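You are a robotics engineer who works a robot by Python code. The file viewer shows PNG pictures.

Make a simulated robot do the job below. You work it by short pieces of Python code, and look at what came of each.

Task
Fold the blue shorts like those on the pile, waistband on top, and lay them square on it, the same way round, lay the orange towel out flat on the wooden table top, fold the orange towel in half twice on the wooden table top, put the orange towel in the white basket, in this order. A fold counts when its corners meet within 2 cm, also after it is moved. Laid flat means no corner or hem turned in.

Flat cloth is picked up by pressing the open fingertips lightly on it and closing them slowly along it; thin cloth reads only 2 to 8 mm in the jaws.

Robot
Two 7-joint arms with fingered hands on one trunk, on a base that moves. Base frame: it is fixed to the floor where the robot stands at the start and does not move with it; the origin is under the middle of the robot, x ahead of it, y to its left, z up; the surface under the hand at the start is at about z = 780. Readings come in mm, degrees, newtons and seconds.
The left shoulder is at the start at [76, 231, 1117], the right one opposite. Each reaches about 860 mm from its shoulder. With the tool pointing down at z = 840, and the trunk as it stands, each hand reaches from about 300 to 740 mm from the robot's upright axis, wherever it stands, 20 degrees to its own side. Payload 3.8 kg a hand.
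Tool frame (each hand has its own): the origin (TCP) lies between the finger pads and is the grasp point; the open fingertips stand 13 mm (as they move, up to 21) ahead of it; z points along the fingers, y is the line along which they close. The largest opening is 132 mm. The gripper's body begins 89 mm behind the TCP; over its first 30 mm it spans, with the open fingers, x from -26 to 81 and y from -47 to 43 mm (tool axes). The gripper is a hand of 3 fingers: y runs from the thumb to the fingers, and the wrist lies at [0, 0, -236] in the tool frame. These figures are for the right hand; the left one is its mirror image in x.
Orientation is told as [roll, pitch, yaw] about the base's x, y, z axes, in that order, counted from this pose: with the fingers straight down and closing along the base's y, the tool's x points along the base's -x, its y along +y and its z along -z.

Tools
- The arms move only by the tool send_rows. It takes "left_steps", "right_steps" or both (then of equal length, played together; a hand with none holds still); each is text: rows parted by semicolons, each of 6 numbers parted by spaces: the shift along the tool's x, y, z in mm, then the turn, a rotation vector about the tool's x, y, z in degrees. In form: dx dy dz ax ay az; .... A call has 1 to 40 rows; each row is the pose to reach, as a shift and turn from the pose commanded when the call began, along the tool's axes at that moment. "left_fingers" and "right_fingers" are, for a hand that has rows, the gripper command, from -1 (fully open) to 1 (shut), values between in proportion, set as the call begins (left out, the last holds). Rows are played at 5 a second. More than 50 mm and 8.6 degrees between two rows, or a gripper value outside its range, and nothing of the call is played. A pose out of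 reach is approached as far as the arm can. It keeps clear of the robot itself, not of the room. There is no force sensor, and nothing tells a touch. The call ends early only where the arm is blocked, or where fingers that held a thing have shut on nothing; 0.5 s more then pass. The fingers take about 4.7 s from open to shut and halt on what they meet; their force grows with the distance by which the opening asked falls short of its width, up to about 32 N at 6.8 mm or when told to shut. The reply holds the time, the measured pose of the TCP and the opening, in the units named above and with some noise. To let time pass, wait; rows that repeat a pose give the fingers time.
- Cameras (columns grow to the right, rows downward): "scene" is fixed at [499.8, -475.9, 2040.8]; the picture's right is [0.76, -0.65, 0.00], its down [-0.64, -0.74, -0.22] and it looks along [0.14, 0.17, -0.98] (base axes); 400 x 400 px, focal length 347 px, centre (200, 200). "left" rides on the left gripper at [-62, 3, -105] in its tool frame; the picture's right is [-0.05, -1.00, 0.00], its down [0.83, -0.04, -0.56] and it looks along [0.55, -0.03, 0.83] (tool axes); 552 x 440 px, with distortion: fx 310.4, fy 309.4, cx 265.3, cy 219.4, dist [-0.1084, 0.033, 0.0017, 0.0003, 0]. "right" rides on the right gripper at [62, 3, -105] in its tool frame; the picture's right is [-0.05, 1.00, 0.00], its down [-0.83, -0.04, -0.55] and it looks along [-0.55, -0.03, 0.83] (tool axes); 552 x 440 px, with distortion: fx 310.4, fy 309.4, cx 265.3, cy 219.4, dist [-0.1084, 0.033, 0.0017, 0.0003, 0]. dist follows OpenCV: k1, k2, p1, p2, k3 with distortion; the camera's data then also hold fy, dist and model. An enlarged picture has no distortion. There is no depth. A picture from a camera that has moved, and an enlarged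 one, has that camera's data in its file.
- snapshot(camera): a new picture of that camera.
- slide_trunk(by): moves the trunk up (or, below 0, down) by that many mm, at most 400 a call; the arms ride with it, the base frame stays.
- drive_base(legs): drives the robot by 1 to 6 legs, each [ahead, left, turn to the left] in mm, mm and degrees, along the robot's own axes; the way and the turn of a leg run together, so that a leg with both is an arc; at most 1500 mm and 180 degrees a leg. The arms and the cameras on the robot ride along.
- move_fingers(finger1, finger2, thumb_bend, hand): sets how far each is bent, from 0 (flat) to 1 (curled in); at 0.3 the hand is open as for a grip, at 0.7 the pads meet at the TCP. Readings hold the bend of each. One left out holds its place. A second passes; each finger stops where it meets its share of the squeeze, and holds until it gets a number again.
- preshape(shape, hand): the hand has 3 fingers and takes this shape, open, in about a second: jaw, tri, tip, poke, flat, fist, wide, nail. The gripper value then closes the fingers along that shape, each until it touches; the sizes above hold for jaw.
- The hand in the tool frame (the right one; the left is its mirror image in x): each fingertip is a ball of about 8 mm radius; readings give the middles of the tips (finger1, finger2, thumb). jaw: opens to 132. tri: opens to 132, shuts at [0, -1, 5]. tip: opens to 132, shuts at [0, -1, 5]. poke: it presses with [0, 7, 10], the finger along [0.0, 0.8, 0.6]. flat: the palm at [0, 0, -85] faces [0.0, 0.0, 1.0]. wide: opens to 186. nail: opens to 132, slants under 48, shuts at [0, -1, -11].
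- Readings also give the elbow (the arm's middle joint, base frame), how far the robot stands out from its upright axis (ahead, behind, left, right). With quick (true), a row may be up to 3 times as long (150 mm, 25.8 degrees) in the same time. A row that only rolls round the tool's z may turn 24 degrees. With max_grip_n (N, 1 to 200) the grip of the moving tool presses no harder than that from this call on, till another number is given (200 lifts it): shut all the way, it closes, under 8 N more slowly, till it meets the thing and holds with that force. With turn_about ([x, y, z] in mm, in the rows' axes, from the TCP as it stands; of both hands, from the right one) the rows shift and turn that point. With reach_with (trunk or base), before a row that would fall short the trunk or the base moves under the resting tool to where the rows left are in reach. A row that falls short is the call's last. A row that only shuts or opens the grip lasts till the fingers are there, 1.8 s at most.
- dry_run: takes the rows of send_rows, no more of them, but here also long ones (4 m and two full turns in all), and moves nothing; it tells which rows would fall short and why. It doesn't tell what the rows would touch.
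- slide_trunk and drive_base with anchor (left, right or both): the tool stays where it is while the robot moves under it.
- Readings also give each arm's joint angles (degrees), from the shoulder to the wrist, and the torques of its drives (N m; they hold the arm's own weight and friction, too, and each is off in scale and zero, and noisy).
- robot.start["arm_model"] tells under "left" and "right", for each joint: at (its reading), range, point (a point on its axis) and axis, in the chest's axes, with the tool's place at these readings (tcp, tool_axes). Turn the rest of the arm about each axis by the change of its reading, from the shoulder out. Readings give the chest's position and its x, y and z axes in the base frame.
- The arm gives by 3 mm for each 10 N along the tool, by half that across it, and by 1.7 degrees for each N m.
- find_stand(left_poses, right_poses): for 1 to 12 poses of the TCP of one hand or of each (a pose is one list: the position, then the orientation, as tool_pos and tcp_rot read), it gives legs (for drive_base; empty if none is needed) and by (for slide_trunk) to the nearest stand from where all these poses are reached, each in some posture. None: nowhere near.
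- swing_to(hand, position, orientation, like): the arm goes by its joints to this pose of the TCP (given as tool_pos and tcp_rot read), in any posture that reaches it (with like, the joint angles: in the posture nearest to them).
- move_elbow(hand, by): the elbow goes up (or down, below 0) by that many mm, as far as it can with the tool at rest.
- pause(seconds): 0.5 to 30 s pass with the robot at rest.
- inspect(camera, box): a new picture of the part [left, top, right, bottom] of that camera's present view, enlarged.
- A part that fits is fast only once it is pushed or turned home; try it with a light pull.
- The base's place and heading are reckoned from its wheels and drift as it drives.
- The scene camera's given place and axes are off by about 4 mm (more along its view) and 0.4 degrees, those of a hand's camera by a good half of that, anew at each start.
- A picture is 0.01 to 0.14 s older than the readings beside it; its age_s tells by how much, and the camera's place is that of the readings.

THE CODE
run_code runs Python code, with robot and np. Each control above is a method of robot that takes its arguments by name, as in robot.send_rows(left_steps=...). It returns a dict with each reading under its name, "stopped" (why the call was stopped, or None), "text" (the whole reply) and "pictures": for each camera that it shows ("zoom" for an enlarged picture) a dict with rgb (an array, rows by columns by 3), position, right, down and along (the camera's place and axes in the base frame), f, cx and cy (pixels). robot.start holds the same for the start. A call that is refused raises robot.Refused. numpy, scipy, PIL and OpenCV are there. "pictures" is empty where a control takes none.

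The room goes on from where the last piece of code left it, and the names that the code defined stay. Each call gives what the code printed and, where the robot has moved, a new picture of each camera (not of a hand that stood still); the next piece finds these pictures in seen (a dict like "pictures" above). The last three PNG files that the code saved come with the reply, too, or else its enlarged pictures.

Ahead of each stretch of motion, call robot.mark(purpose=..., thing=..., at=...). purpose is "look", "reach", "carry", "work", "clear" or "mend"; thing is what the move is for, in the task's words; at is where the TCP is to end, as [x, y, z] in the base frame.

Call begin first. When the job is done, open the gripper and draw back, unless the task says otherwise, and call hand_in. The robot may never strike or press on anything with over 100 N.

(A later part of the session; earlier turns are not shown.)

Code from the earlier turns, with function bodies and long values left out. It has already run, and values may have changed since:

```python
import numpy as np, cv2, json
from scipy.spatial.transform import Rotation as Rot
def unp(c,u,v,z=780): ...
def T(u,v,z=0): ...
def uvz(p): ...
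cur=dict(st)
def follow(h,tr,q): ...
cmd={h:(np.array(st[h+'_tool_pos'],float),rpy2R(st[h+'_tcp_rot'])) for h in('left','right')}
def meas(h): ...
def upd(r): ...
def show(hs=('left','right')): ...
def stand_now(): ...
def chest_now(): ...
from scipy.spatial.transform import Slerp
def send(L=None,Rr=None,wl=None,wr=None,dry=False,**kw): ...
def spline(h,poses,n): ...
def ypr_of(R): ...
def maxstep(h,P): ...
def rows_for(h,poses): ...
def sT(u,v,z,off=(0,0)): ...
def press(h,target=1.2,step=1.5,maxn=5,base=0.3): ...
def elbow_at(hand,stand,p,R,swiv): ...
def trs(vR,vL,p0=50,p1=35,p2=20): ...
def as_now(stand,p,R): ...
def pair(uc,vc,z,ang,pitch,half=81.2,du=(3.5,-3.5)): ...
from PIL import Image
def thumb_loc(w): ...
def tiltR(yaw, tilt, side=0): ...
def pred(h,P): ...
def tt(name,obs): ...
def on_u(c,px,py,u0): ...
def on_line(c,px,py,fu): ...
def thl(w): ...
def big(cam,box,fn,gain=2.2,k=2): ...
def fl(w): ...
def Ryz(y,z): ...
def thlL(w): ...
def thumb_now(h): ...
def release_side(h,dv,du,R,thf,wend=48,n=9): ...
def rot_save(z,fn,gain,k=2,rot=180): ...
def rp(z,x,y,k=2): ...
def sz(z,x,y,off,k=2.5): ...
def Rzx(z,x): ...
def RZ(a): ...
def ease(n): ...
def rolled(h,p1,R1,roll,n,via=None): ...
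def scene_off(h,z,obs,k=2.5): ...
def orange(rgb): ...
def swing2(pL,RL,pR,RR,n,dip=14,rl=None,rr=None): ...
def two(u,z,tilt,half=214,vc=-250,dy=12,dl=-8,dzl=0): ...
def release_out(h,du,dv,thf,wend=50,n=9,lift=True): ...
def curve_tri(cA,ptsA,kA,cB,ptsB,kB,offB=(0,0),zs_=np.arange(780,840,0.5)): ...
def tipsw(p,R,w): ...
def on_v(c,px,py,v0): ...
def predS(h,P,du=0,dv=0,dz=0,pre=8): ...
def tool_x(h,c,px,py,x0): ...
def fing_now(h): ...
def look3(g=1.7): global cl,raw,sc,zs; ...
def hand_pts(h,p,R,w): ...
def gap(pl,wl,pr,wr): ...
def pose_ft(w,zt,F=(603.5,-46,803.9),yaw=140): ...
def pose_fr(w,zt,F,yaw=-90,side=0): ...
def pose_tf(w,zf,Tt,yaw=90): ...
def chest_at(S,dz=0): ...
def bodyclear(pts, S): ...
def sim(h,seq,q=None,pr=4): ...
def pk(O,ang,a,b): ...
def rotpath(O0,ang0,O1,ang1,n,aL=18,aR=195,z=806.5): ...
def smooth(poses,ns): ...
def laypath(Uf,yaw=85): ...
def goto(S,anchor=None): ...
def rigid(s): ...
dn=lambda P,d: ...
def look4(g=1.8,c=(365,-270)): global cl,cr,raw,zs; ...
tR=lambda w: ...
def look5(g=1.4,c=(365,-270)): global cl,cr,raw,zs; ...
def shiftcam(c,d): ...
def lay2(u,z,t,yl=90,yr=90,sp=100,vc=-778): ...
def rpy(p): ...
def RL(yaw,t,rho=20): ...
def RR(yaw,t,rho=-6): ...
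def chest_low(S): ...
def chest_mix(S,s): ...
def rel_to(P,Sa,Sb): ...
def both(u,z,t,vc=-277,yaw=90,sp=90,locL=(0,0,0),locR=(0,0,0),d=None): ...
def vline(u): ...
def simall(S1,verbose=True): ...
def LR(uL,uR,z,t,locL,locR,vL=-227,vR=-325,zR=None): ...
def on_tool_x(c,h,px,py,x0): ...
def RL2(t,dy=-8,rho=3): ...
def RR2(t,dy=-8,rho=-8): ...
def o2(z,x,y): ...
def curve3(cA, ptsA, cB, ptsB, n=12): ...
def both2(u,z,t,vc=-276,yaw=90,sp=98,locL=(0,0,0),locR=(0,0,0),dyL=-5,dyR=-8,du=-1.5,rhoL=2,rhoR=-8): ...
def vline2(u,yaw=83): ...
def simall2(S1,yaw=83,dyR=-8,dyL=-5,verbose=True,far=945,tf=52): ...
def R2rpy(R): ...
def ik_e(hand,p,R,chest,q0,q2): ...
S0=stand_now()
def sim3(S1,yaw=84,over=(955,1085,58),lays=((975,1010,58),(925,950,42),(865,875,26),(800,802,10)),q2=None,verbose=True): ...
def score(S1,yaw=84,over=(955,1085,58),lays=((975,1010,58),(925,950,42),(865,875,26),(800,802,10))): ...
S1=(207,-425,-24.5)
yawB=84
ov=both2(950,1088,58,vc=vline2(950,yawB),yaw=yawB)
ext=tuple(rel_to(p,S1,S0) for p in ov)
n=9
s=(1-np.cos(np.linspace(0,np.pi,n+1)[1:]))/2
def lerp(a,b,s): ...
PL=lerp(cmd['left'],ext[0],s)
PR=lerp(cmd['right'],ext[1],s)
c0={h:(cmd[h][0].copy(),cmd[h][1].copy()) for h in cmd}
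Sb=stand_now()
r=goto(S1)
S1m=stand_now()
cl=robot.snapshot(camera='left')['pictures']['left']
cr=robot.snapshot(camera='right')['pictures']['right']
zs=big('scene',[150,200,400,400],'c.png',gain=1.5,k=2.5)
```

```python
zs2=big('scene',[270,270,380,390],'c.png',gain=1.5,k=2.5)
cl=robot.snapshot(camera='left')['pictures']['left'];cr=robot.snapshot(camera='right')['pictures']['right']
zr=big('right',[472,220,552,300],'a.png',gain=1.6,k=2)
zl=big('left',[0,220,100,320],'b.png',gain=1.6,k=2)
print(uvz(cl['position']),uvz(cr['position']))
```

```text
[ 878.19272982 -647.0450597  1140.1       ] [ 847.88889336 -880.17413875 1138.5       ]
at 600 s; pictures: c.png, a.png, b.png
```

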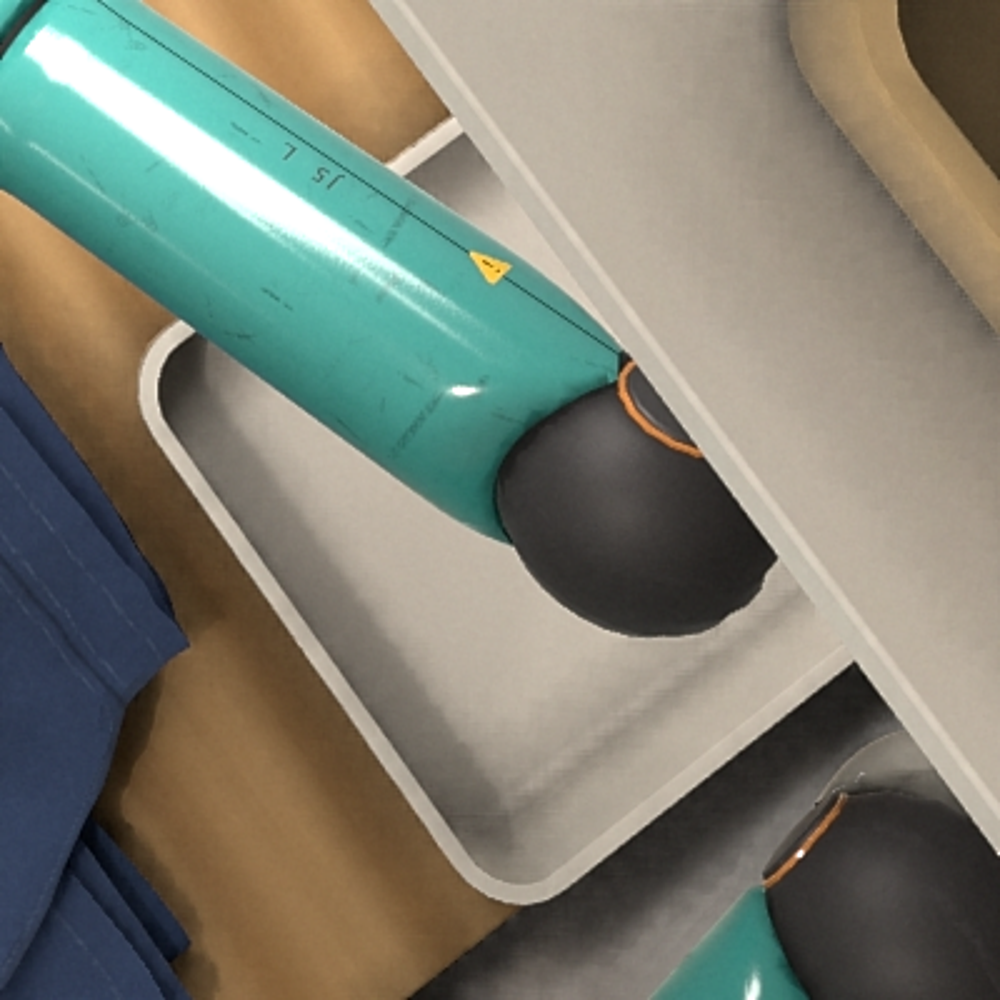

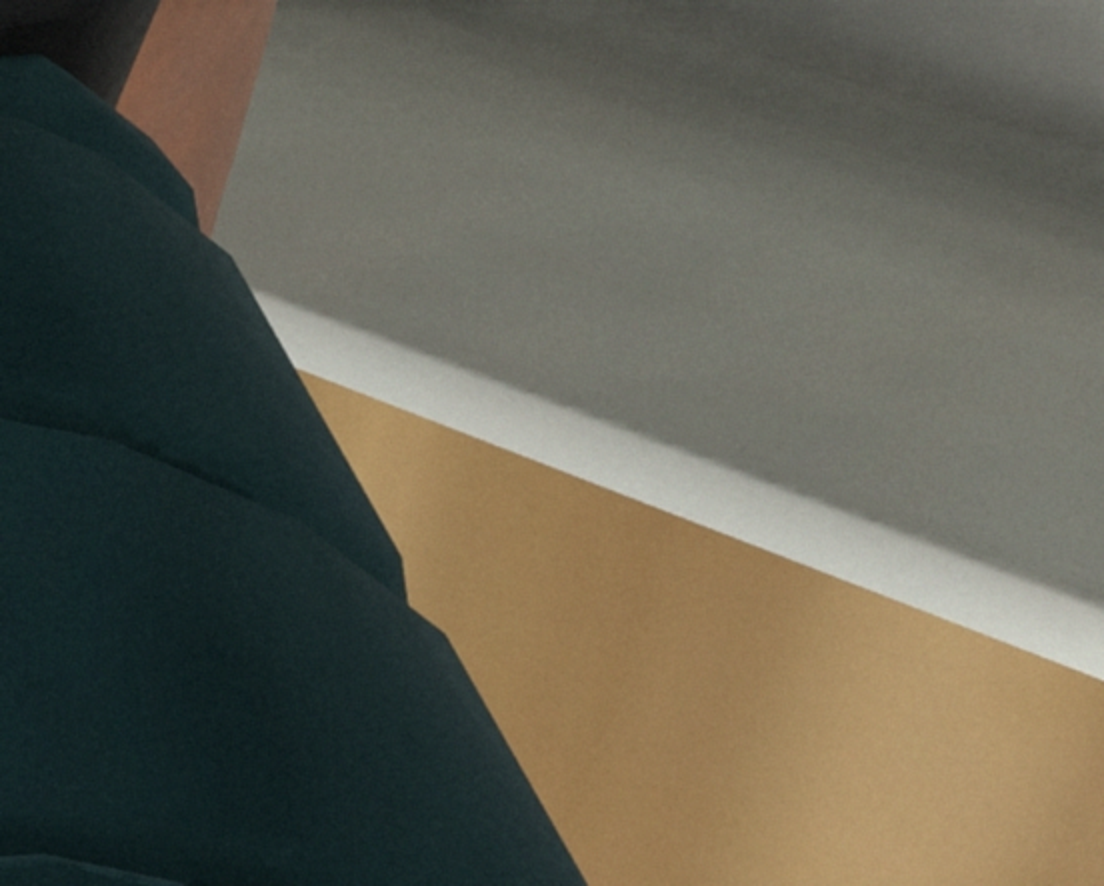

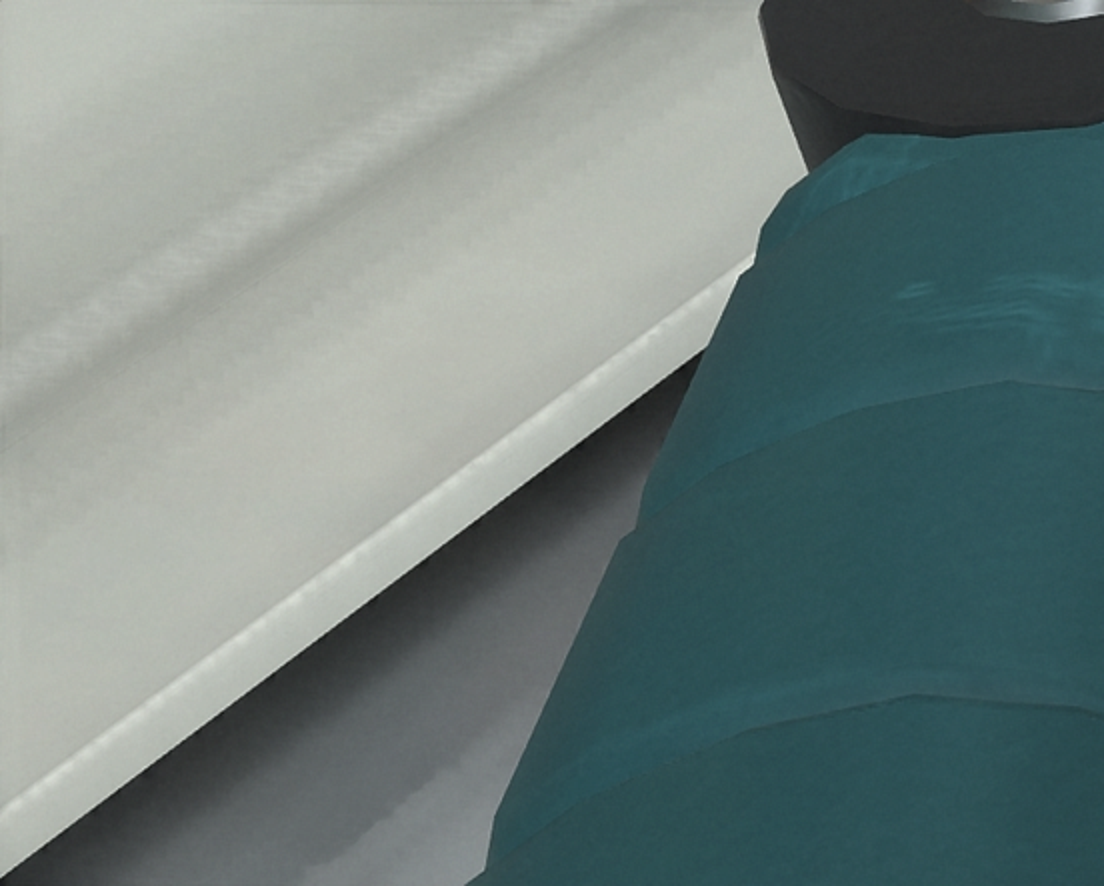

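```python
for z in (857,845,835,825):
    print(z,'L-rim: hand',[uvz(unp(zr,x/2,y/2,z)).round().tolist()[:2] for x,y in ((300,369),(1100,679))],'scene',[uvz(unp(zs2,x/2.5,y/2.5,z)).round().tolist()[:2] for x,y in ((178,322),(452,118))])
    print(z,'R-rim: hand',[uvz(unp(zl,x/2,y/2,z)).round().tolist()[:2] for x,y in ((0,878),(705,350))],'scene',[uvz(unp(zs2,x/2.5,y/2.5,z)).round().tolist()[:2] for x,y in ((570,889),(853,663))])
    print('   near rim inner',[uvz(unp(zs2,x/2.5,y/2.5,z)).round().tolist()[:2] for x,y in ((170,425),(465,850))])
# wrist ball centre in the scene picture
q=np.array(cur['left_joint angles'],float)
p,R=meas('left');w=p+R@np.array([0,0,-236.]);print('wrist told',uvz(w).round(1))
pts=np.array([(498,480),(508,535),(545,597),(600,628),(660,637),(710,628),(510,447)],float)
A=np.c_[2*pts,np.ones(len(pts))];s=np.linalg.lstsq(A,(pts**2).sum(1),rcond=None)[0];rad=np.sqrt(s[2]+s[0]**2+s[1]**2);print(s[:2],rad)
print('wrist scene',uvz(unp(zs2,s[0]/2.5,s[1]/2.5,w[2])).round(1),'r',rad/2.5/zs2['f']*np.linalg.norm(w-zs2['position']))
print('floor right edge',[uvz(unp(zl,x/2,y/2,784)).round().tolist()[:2] for x,y in ((0,420),(640,10))],[uvz(unp(zs2,x/2.5,y/2.5,784)).round().tolist()[:2] for x,y in ((520,810),(800,595))])
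```

```text
857 L-rim: hand [[953.0, -671.0], [897.0, -671.0]] scene [[730.0, -653.0], [867.0, -653.0]]
857 R-rim: hand [[842.0, -881.0], [919.0, -882.0]] scene [[728.0, -898.0], [867.0, -898.0]]
   near rim inner [[704.0, -682.0], [703.0, -866.0]]
845 L-rim: hand [[957.0, -662.0], [900.0, -662.0]] scene [[732.0, -655.0], [871.0, -655.0]]
845 R-rim: hand [[840.0, -891.0], [921.0, -892.0]] scene [[729.0, -903.0], [870.0, -902.0]]
   near rim inner [[706.0, -684.0], [705.0, -870.0]]
835 L-rim: hand [[961.0, -654.0], [901.0, -654.0]] scene [[734.0, -657.0], [873.0, -657.0]]
835 R-rim: hand [[839.0, -899.0], [922.0, -900.0]] scene [[731.0, -907.0], [873.0, -906.0]]
   near rim inner [[707.0, -687.0], [706.0, -874.0]]
825 L-rim: hand [[965.0, -647.0], [903.0, -647.0]] scene [[735.0, -659.0], [876.0, -659.0]]
825 R-rim: hand [[837.0, -907.0], [924.0, -909.0]] scene [[732.0, -911.0], [876.0, -911.0]]
   near rim inner [[708.0, -689.0], [708.0, -878.0]]
wrist told [ 758.3 -681.6 1213.2]
[649.91745516 489.56874871] 149.08238103419913
wrist scene [ 755.1 -688.2 1213.2] r 46.03175867888463
floor right edge [[869.0, -886.0], [951.0, -889.0]] [[740.0, -894.0], [886.0, -895.0]]
at 600 s; pictures: none, as the robot has not moved
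```

```python
zr=big('right',[400,0,552,160],'a.png',gain=1.6,k=2)
print('far rim outer',[uvz(unp(zr,x/2,y/2,832)).round().tolist()[:2] for x,y in ((473,360),(495,130))],'inner',[uvz(unp(zr,x/2,y/2,832)).round().tolist()[:2] for x,y in ((515,335),(538,115))])
print('far floor edge',[uvz(unp(zr,x/2,y/2,784)).round().tolist()[:2] for x,y in ((735,330),(775,100))])
def vl3(u): return -763-(u-800)*16/182
def B(u,z,t,yaw=84,**k): return both2(u,z,t,vc=vl3(u),yaw=yaw,**k)
keys=[B(978,1040,58),B(982,985,56),B(945,948,46),B(878,885,30)]
ns=[3,3,3,4]
PL=spline('left',[k[0] for k in keys],ns);PR=spline('right',[k[1] for k in keys],ns)
pred('left',PL);pred('right',PR)
r=send(PL,PR,dry=True)
zl=big('left',[190,110,350,238],'b.png',gain=2.2,k=2)
zr=big('right',[230,330,360,434],'c.png',gain=2.0,k=2)
```

```text
far rim outer [[1035.0, -844.0], [1036.0, -880.0]] inner [[1028.0, -848.0], [1028.0, -881.0]]
far floor edge [[1015.0, -840.0], [1015.0, -876.0]]
left [ 966. -729. 1073.] [ 113.   18.  -37.   47.   14.  -78. -128.] 0.0 elb [ 651. -431. 1089.]
left [ 982. -730. 1040.] [ 112.   17.  -38.   43.   13.  -73. -127.] 0.0 elb [ 649. -433. 1077.]
left [ 985. -730. 1002.] [ 109.   17.  -38.   42.   12.  -70. -126.] 0.0 elb [ 648. -432. 1061.]
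left [ 979. -730.  972.] [ 108.   16.  -37.   40.   14.  -71. -127.] 0.0 elb [ 646. -435. 1053.]
left [ 949. -727.  948.] [ 106.   16.  -36.   46.   17.  -78. -127.] 0.0 elb [ 647. -430. 1040.]
left [ 918. -724.  918.] [ 104.   15.  -34.   48.   21.  -84. -128.] 0.0 elb [ 644. -431. 1030.]
left [ 882. -721.  885.] [ 101.   14.  -33.   50.   25.  -90. -127.] 0.0 elb [ 641. -430. 1013.]
left [ 882. -721.  885.] [ 101.   14.  -33.   50.   25.  -90. -127.] 0.0 elb [ 641. -430. 1013.]
right [ 959. -827. 1073.] [ 123.   38.  -77.   45.   78.  -42. -153.] 0.0 elb [ 463. -833. 1152.]
right [ 974. -828. 1040.] [ 121.   33.  -76.   38.   80.  -39. -157.] 0.0 elb [ 477. -815. 1133.]
right [ 978. -828. 1002.] [ 118.   31.  -77.   35.   80.  -37. -159.] 0.0 elb [ 482. -809. 1114.]
right [ 972. -827.  972.] [ 116.   29.  -76.   32.   83.  -39. -162.] 0.0 elb [ 485. -804. 1104.]
right [ 941. -825.  948.] [ 116.   35.  -78.   43.   82.  -45. -156.] 0.0 elb [ 471. -830. 1106.]
right [ 910. -822.  918.] [ 115.   37.  -78.   47.   85.  -52. -155.] 0.0 elb [ 465. -842. 1103.]
right [ 874. -819.  885.] [ 113.   39.  -79.   52.   88.  -57. -154.] 0.0 elb [ 456. -856. 1097.]
right [ 874. -819.  885.] [ 113.   39.  -79.   52.   88.  -57. -154.] 0.0 elb [ 456. -856. 1097.]
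every row is in reach
left fingertips at the last pose, as now bent (base frame): [[791.0, -802.0, 875.0], [783.0, -825.0, 876.0], [811.0, -821.0, 891.0]]
right fingertips at the last pose, as now bent (base frame): [[764.0, -919.0, 874.0], [771.0, -896.0, 877.0], [791.0, -917.0, 891.0]]
at 600 s; pictures: scene, a.png, b.png, c.png
```

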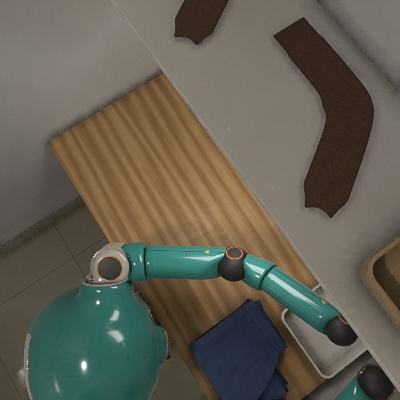

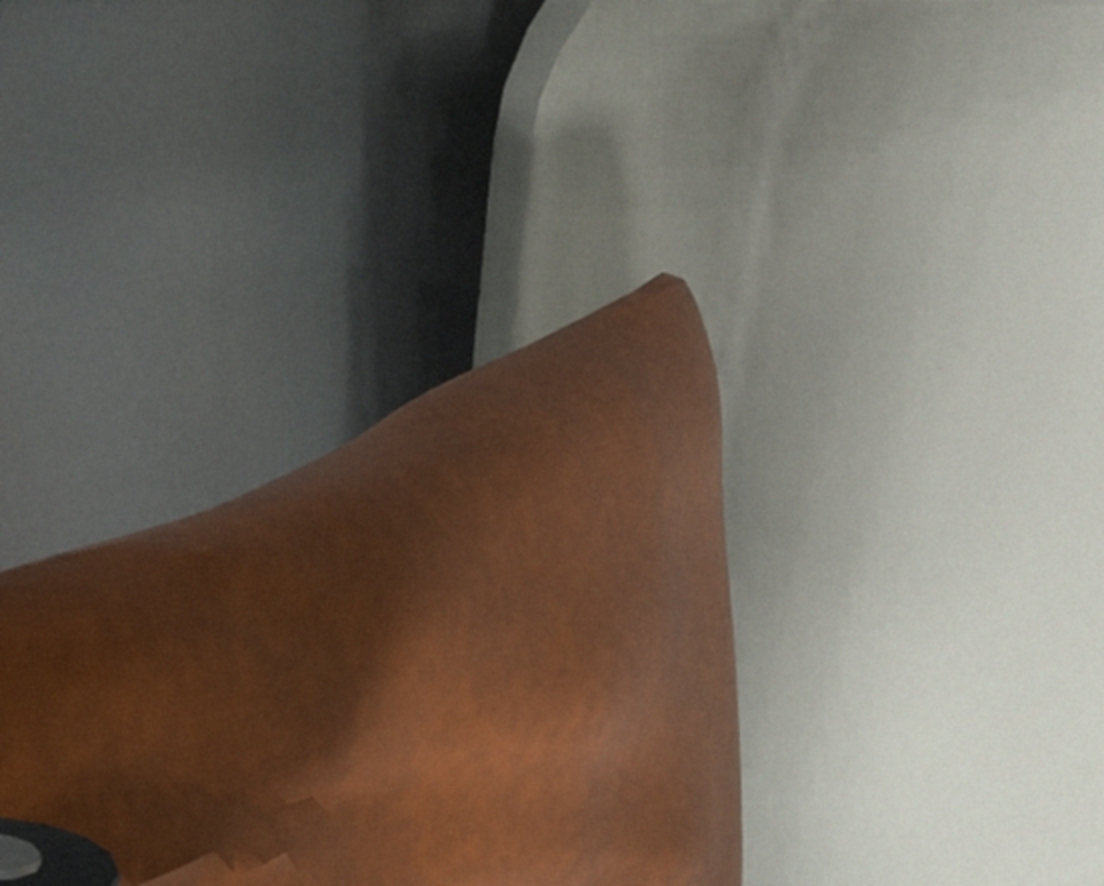

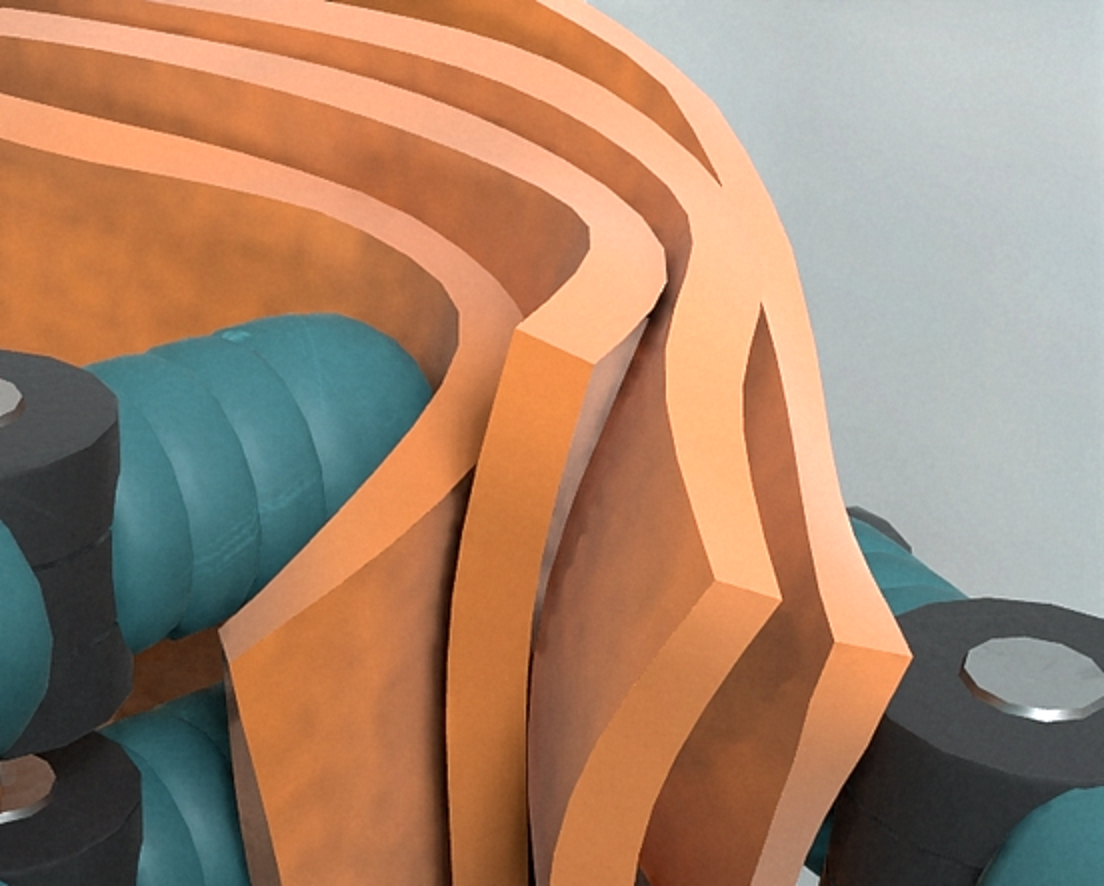

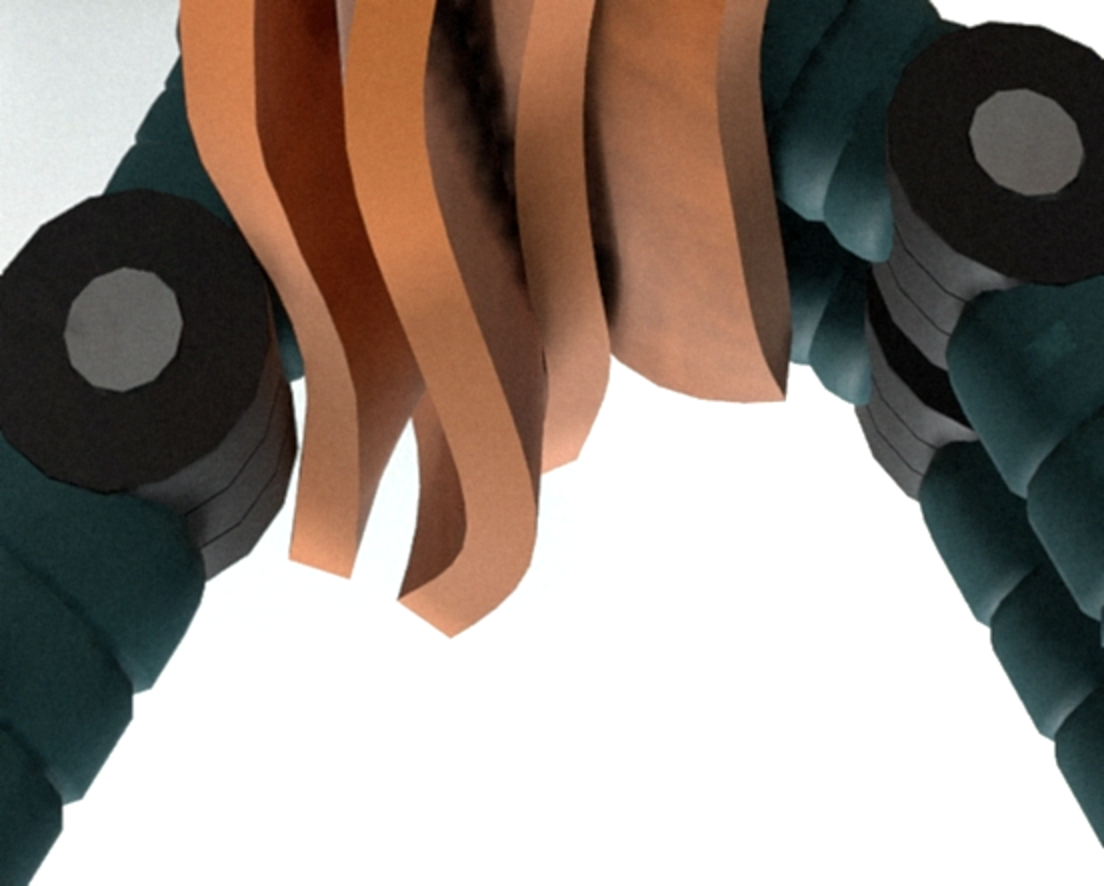

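```python
p,R=meas('left')
for n,a,b in (('L1',(226,642),(785,400)),('L2',(556,347),(555,468)),('L3',(748,591),(425,619)),('L4',(872,650),(320,569))):
    P=tt(n,[o2(zl,*a),o2(zr,*b)]);print('   tool',(R.T@(T(*P)-p)).round(1))
keys=[B(971,1040,58),B(975,985,56),B(942,948,46),B(880,885,30,yaw=85)]
ns=[3,3,3,4]
PL=spline('left',[k[0] for k in keys],ns);PR=spline('right',[k[1] for k in keys],ns)
robot.mark(purpose='carry',thing='orange towel',at=PL[-1][0].tolist())
r=send(PL,PR)
show()
def lookB(g=1.5):
    global cl,cr,zs
    cl=robot.snapshot(camera='left')['pictures']['left'];cr=robot.snapshot(camera='right')['pictures']['right']
    Image.fromarray(np.clip(cr['rgb']*g,0,255).astype(np.uint8)).resize((1104,880),Image.BICUBIC).save('a.png')
    Image.fromarray(np.clip(cl['rgb']*g,0,255).astype(np.uint8)).resize((1104,880),Image.BICUBIC).save('b.png')
    zs=big('scene',[275,280,380,385],'c.png',gain=1.5,k=2.5)
lookB()
```

```text
L1 [ 934.4 -716.7 1082.9] [0.4 0.4]
   tool [ -7.7  16.1 -14.8]
L2 [ 947.7 -703.3 1095.2] [0.2 0.2]
   tool [-23.6   0.2 -13. ]
L3 [ 941.6 -708.  1109.3] [0.5 0.5]
   tool [-17.4  -9.2 -24.6]
L4 [ 946.  -713.1 1114. ] [0.8 0.8]
   tool [-13.3 -15.9 -22.4]
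t 603.1 stopped None base [161.4, -447.2, -31.2] chest [192.0, -466.1, 1081.5]
left uvz [ 883.5 -720.8  886.3] err [0.7 0.3 1.3] 0.4 w 10.4 q [102.0, 13.0, -33.0, 49.0, 24.0, -89.0, -126.0] elb [ 639. -433. 1018.]
   tips [[-11.6, 13.1, 5.9], [12.0, 13.8, 5.2], [-0.5, -16.2, 4.8]] tq [19.14, 2.27, 3.72, 4.76, -0.39, 0.33, 0.0]
right uvz [ 876.9 -818.3  887.7] err [-0.4  0.7  2.7] 0.3 w 10.7 q [113.0, 38.0, -77.0, 50.0, 88.0, -58.0, -157.0] elb [ 458. -852. 1096.]
   tips [[12.2, 13.0, 5.8], [-11.8, 14.5, 5.7], [-0.1, -15.0, 3.8]] tq [22.77, 3.96, 4.73, -0.62, 0.05, 0.37, -0.01]
at 603 s; pictures: scene, right, left, a.png, b.png, c.png
```

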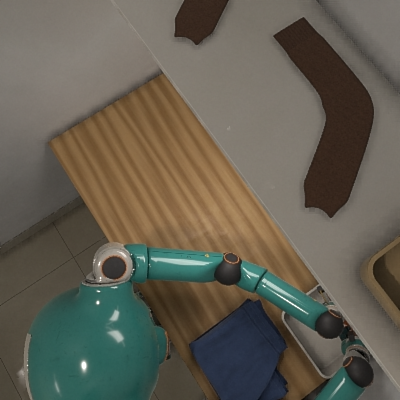

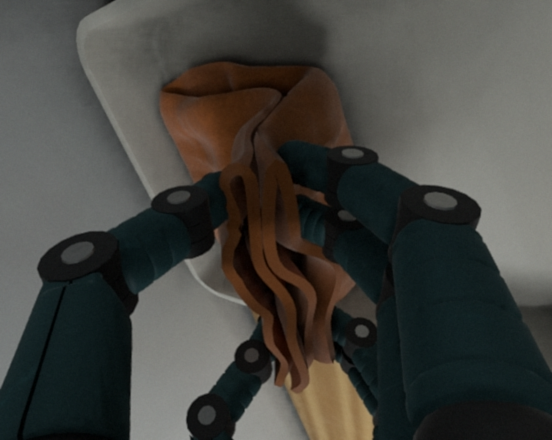

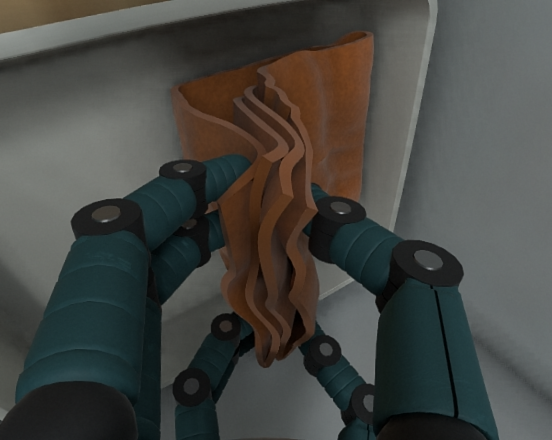

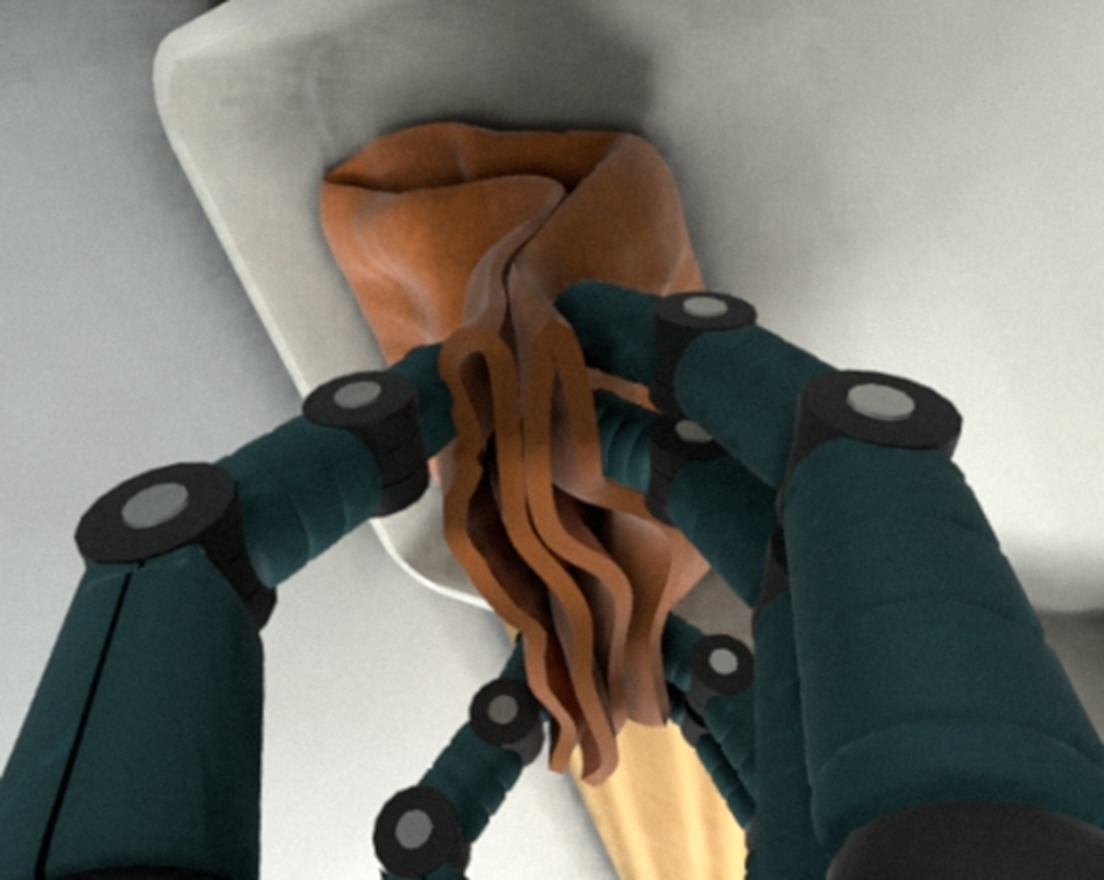

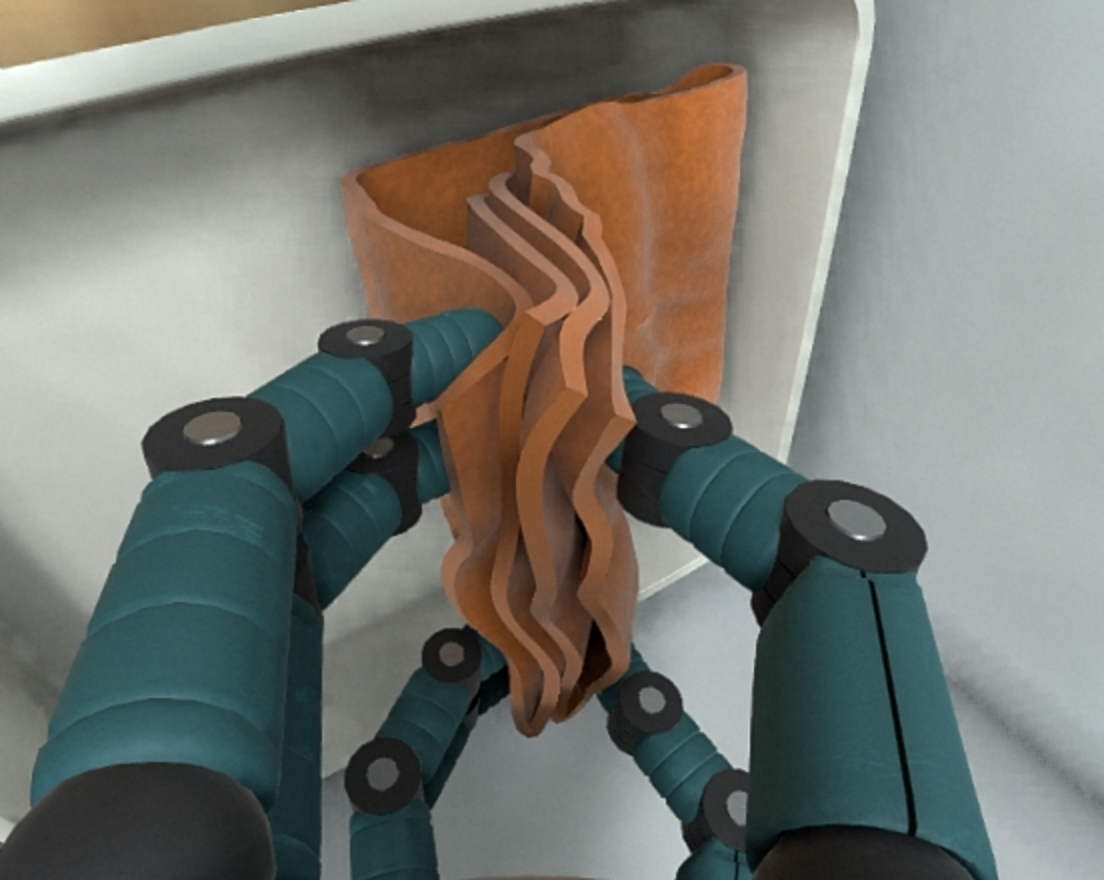

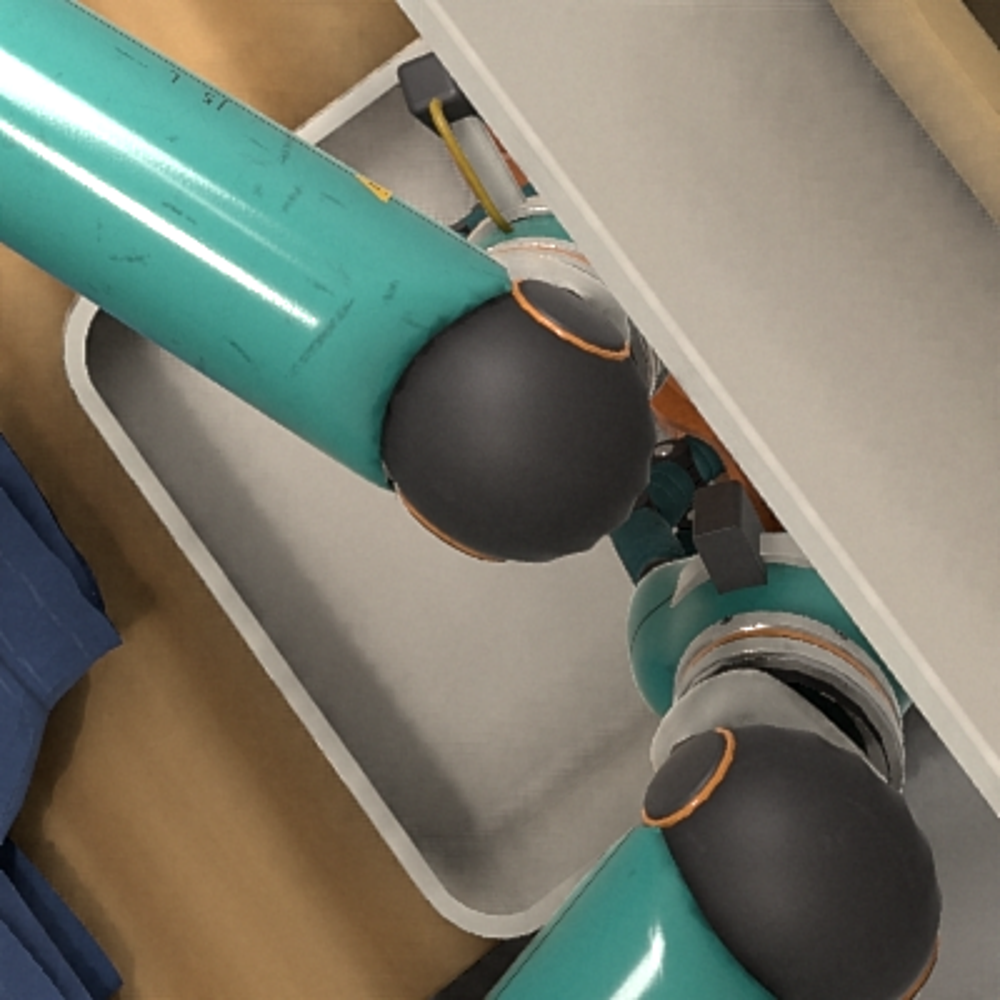

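```python
for nm,c,x,y in (('L closed corner',cl,742,68),('L closed mid',cl,722,390),('L1 belly',cl,347,182),('L2 bend',cl,470,200),('L3 bend',cl,492,180),('L4 bend',cl,518,140),('R closed',cr,323,182),('R lower belly',cr,635,135),('R upper bend',cr,562,185),('R closed mid',cr,385,360)):
    print(nm,[uvz(unp(c,x/2,y/2,z)).round().tolist() for z in (788,800,815)])
zl=big('left',[160,10,390,200],'b.png',gain=1.8,k=2)
zr=big('right',[140,40,380,230],'a.png',gain=2.0,k=2)
```

```text
L closed corner [[1035.0, -692.0, 788.0], [1023.0, -690.0, 800.0], [1007.0, -686.0, 815.0]]
L closed mid [[1041.0, -846.0, 788.0], [1028.0, -833.0, 800.0], [1012.0, -817.0, 815.0]]
L1 belly [[881.0, -698.0, 788.0], [879.0, -694.0, 800.0], [875.0, -690.0, 815.0]]
L2 bend [[918.0, -713.0, 788.0], [913.0, -709.0, 800.0], [907.0, -704.0, 815.0]]
L3 bend [[927.0, -709.0, 788.0], [921.0, -705.0, 800.0], [914.0, -700.0, 815.0]]
L4 bend [[938.0, -699.0, 788.0], [932.0, -696.0, 800.0], [924.0, -691.0, 815.0]]
R closed [[1031.0, -847.0, 788.0], [1017.0, -850.0, 800.0], [998.0, -852.0, 815.0]]
R lower belly [[891.0, -846.0, 788.0], [886.0, -848.0, 800.0], [880.0, -851.0, 815.0]]
R upper bend [[919.0, -833.0, 788.0], [912.0, -837.0, 800.0], [903.0, -841.0, 815.0]]
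R closed mid [[1039.0, -760.0, 788.0], [1024.0, -768.0, 800.0], [1005.0, -778.0, 815.0]]
at 603 s; pictures: b.png, a.png
```

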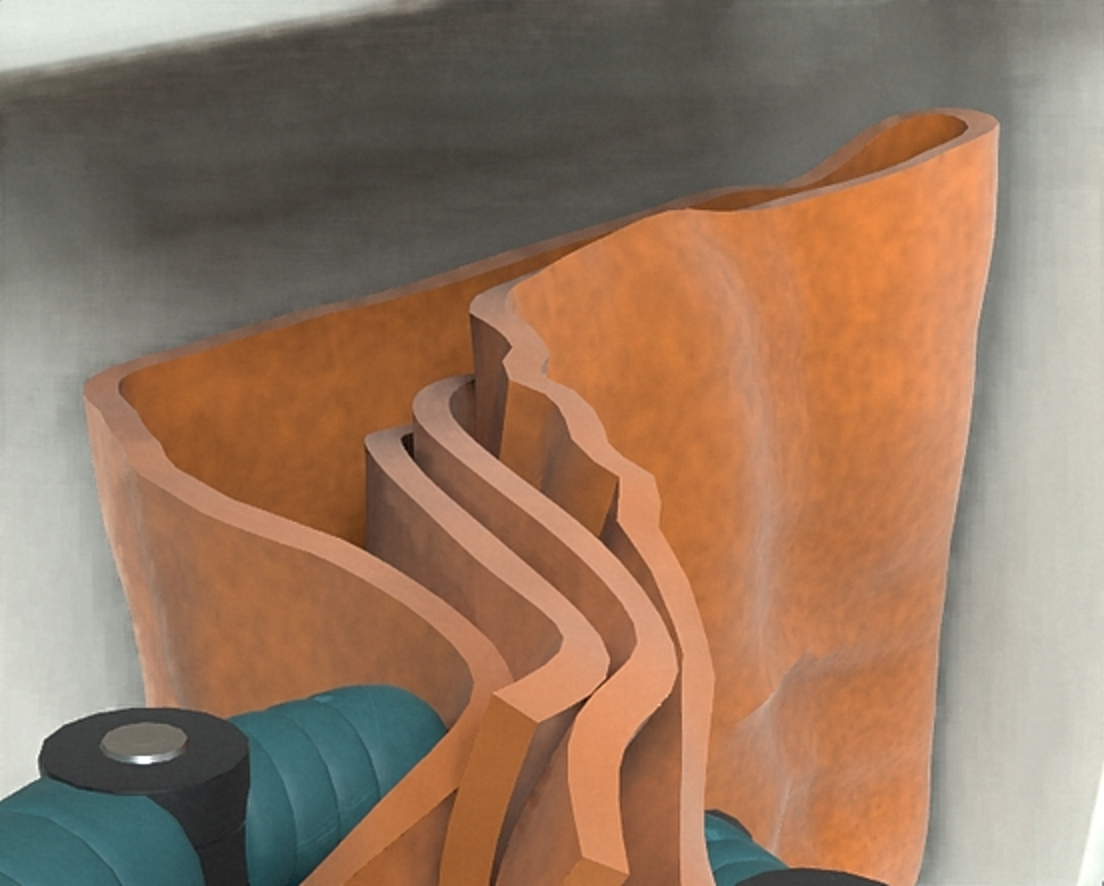

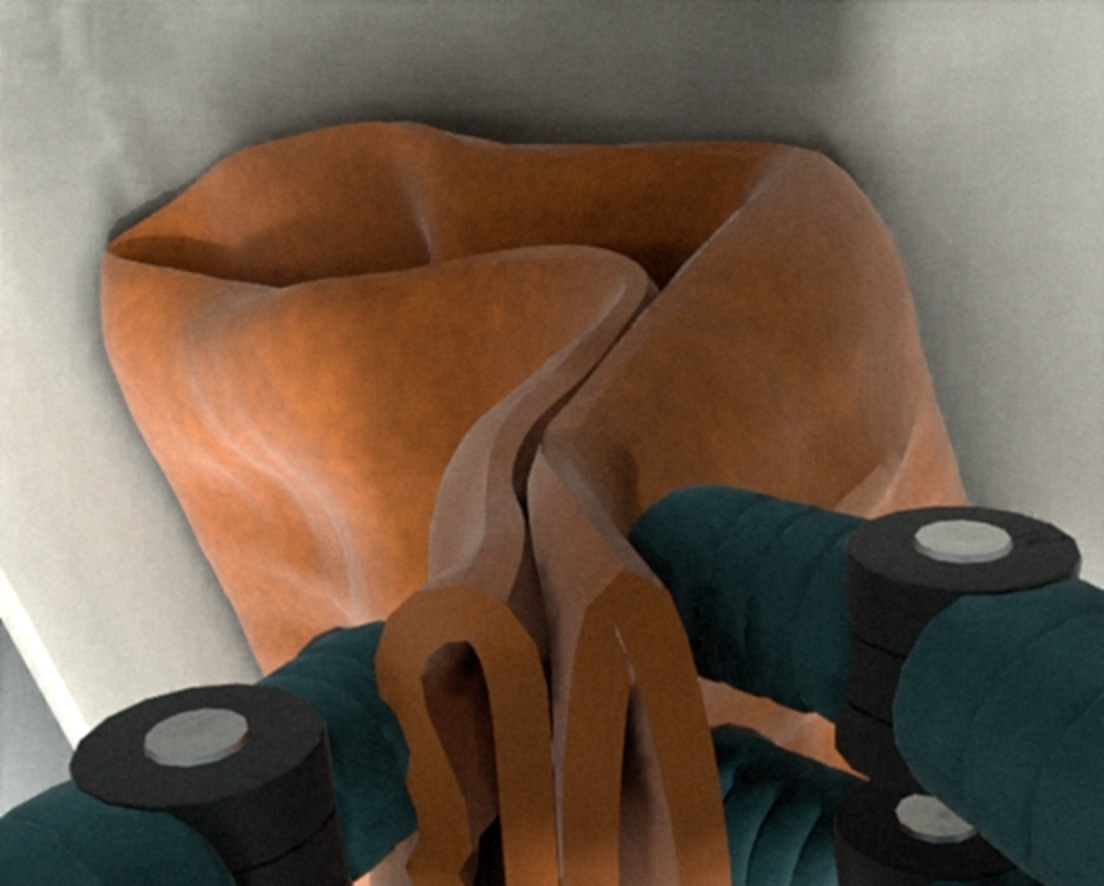

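```python
def B2(u,z,t,yaw=88,vc=None,**k): return both2(u,z,t,vc=vl3(u) if vc is None else vc,yaw=yaw,dyL=80-yaw,dyR=77-yaw,**k)
thL=np.array(cur['left_fingertips'][2]);thR=np.array(cur['right_fingertips'][2])
fin=B2(812,812,14,vc=-766,locL=thL,locR=thR)
keys=[B2(845,868,27,yaw=86),B2(814,838,21,yaw=87),fin]
ns=[3,3,4]
PL=spline('left',[k[0] for k in keys],ns);PR=spline('right',[k[1] for k in keys],ns)
print(uvz(fin[0][0]),uvz(fin[1][0]),tipsw(*fin[0],14),tipsw(*fin[1],14))
pred('left',PL);pred('right',PR)
r=send(PL,PR,dry=True)
```

```text
[ 795.52627583 -714.37283732  812.75237902] [ 796.58261734 -812.15622773  812.00890858] (array([ 811.54907523, -717.75639526,  812.41856012]), array([ 782.78452961, -712.2962255 ,  804.58992922])) (array([ 812.58274199, -815.64248816,  811.64559155]), array([ 784.14465015, -808.5990939 ,  803.8889473 ]))
left [ 870. -720.  881.] [ 100.   13.  -33.   52.   25.  -92. -125.] 0.0 elb [ 640. -429. 1008.]
left [ 858. -719.  875.] [  99.   13.  -33.   55.   25.  -94. -124.] 0.0 elb [ 639. -427. 1000.]
left [ 847. -718.  868.] [  98.   13.  -33.   58.   25.  -95. -123.] 0.0 elb [ 638. -425.  993.]
left [ 835. -717.  859.] [  96.   13.  -33.   59.   26.  -97. -122.] 0.0 elb [ 636. -424.  986.]
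left [ 824. -716.  848.] [  95.   12.  -32.   59.   27.  -98. -122.] 0.0 elb [ 633. -424.  980.]
left [ 815. -715.  838.] [  95.   12.  -32.   59.   27.  -98. -121.] 0.0 elb [ 631. -424.  975.]
left [ 808. -715.  830.] [  94.   11.  -32.   59.   28.  -99. -121.] 0.0 elb [ 629. -425.  972.]
left [ 803. -715.  824.] [  94.   11.  -31.   58.   29.  -99. -122.] 0.0 elb [ 628. -426.  970.]
left [ 798. -714.  818.] [  94.   10.  -31.   57.   30.  -99. -122.] 0.0 elb [ 626. -428.  970.]
left [ 796. -714.  813.] [  94.   10.  -30.   55.   31.  -99. -123.] 0.0 elb [ 625. -430.  971.]
left [ 796. -714.  813.] [  94.   10.  -30.   55.   31.  -99. -123.] 0.0 elb [ 625. -430.  971.]
right [ 865. -818.  881.] [ 112.   41.  -78.   54.   88.  -58. -154.] 0.0 elb [ 451. -863. 1095.]
right [ 854. -817.  875.] [ 111.   43.  -78.   58.   87.  -59. -152.] 0.0 elb [ 445. -872. 1095.]
right [ 843. -816.  868.] [ 111.   44.  -78.   61.   87.  -59. -151.] 0.0 elb [ 439. -879. 1094.]
right [ 832. -815.  859.] [ 110.   45.  -79.   62.   88.  -60. -150.] 0.0 elb [ 435. -883. 1092.]
right [ 821. -814.  848.] [ 109.   45.  -79.   64.   88.  -61. -150.] 0.0 elb [ 433. -886. 1088.]
right [ 813. -813.  838.] [ 109.   45.  -79.   64.   89.  -62. -150.] 0.0 elb [ 432. -887. 1085.]
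right [ 807. -813.  830.] [ 108.   45.  -79.   63.   90.  -63. -151.] 0.0 elb [ 433. -886. 1082.]
right [ 802. -812.  823.] [ 108.   45.  -79.   62.   91.  -64. -151.] 0.0 elb [ 434. -884. 1080.]
right [ 798. -812.  817.] [ 108.   44.  -79.   61.   92.  -66. -152.] 0.0 elb [ 437. -881. 1077.]
right [ 797. -812.  812.] [ 108.   43.  -79.   58.   93.  -67. -154.] 0.0 elb [ 440. -876. 1074.]
right [ 797. -812.  812.] [ 108.   43.  -79.   58.   93.  -67. -154.] 0.0 elb [ 440. -876. 1074.]
every row is in reach
left fingertips at the last pose, as now bent (base frame): [[703.0, -785.0, 805.0], [696.0, -808.0, 806.0], [727.0, -804.0, 813.0]]
right fingertips at the last pose, as now bent (base frame): [[684.0, -902.0, 804.0], [692.0, -880.0, 807.0], [714.0, -901.0, 814.0]]
at 603 s; pictures: scene
```

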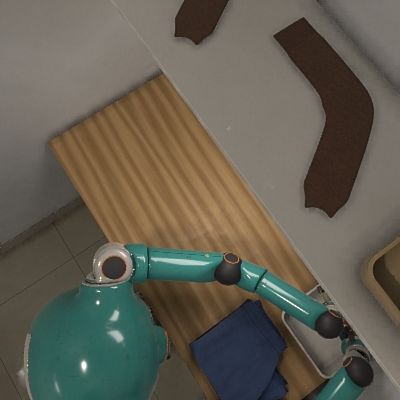

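```python
q0=np.array(cur['right_joint angles'],float)
rel=B2(815,806,5,vc=-766,locL=thl(64),locR=thl(64))
for q2 in (34,30,26,22):
    q,e,pts=ik_e('right',*cmd['right'],chest_now(),q0,q2)
    o=follow('right',[(chest_now(),p,R) for p,R in PR+smooth([PR[-1],rel[1]],[4])],q)
    E=np.array([uvz(x[2][3]) for x in o]);Q=np.array([x[0] for x in o])
    print(q2,q.round(),uvz(pts[3]).round(),'min v',E[:,1].min().round(),'min z',E[:,2].min().round(),'q7',Q[:,6].min().round(),'q6',Q[:,5].min().round(),'end',E[-1].round(),Q[-1].round())
```

```text
34 [ 103.   34.  -51.   49.   67.  -69. -159.] [ 460. -845. 1049.] min v -879.0 min z 1019.0 q7 -158.0 q6 -87.0 end [ 450. -855. 1025.] [  99.   35.  -53.   51.   76.  -87. -158.]
30 [  99.   30.  -38.   49.   55.  -74. -162.] [ 463. -834. 1027.] min v -863.0 min z 990.0 q7 -161.0 q6 -93.0 end [ 451. -843. 1001.] [  95.   31.  -39.   51.   64.  -93. -160.]
26 [  97.   26.  -26.   49.   46.  -78. -166.] [ 467. -821. 1011.] min v -845.0 min z 968.0 q7 -164.0 q6 -98.0 end [ 454. -828.  984.] [  92.   27.  -28.   51.   53.  -98. -163.]
22 [  96.   22.  -17.   49.   37.  -81. -169.] [ 470. -807. 1000.] min v -826.0 min z 953.0 q7 -168.0 q6 -101.0 end [ 457. -814.  972.] [  90.   23.  -18.   51.   43. -101. -166.]
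at 603 s; pictures: none, as the robot has not moved
```

```python
robot.mark(purpose='carry',thing='orange towel',at=PL[-1][0].tolist())
r=upd(robot.move_elbow(hand='right',by=-75));show(('right',))
o=follow('right',[(chest_now(),p,R) for p,R in PR],np.array(cur['right_joint angles'],float))
E=np.array([uvz(x[2][3]) for x in o]);print(E[:,1].min())
if E[:,1].min()>-864 and np.linalg.norm(meas('right')[0]-cmd['right'][0])<5:
    r=send(PL,PR);show();lookB()
```

```text
t 604.9 stopped None base [161.4, -447.2, -31.2] chest [191.9, -465.9, 1082.3]
right uvz [ 877.1 -817.8  887.7] err [-0.1  1.2  2.7] 0.1 w 10.7 q [99.0, 30.0, -36.0, 50.0, 54.0, -75.0, -163.0] elb [ 463. -833. 1026.]
   tips [[12.2, 13.0, 5.8], [-11.8, 14.5, 5.7], [-0.1, -15.0, 3.8]] tq [23.13, 4.6, 3.62, 3.04, 0.07, 0.53, 0.05]
-860.9468922336639
t 607.3 stopped None base [161.4, -447.2, -31.2] chest [191.8, -466.0, 1082.4]
left uvz [ 796.7 -714.1  814.4] err [1.1 0.3 1.6] 0.4 w 10.4 q [94.0, 10.0, -31.0, 56.0, 31.0, -99.0, -122.0] elb [ 626. -429.  972.]
   tips [[-11.6, 13.1, 5.9], [12.1, 13.7, 5.7], [-0.5, -16.2, 4.8]] tq [17.64, 1.43, 3.05, 4.96, -0.13, 0.17, 0.09]
right uvz [ 796.5 -811.5  815.1] err [-0.1  0.7  3.1] 0.4 w 10.7 q [91.0, 32.0, -36.0, 58.0, 58.0, -88.0, -159.0] elb [ 441. -851.  989.]
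   tips [[12.2, 13.0, 5.8], [-11.8, 14.5, 5.7], [-0.1, -15.0, 3.8]] tq [21.5, 3.83, 3.78, 2.52, 0.06, 0.2, -0.02]
at 607 s; pictures: scene, right, left, a.png, b.png, c.png
```

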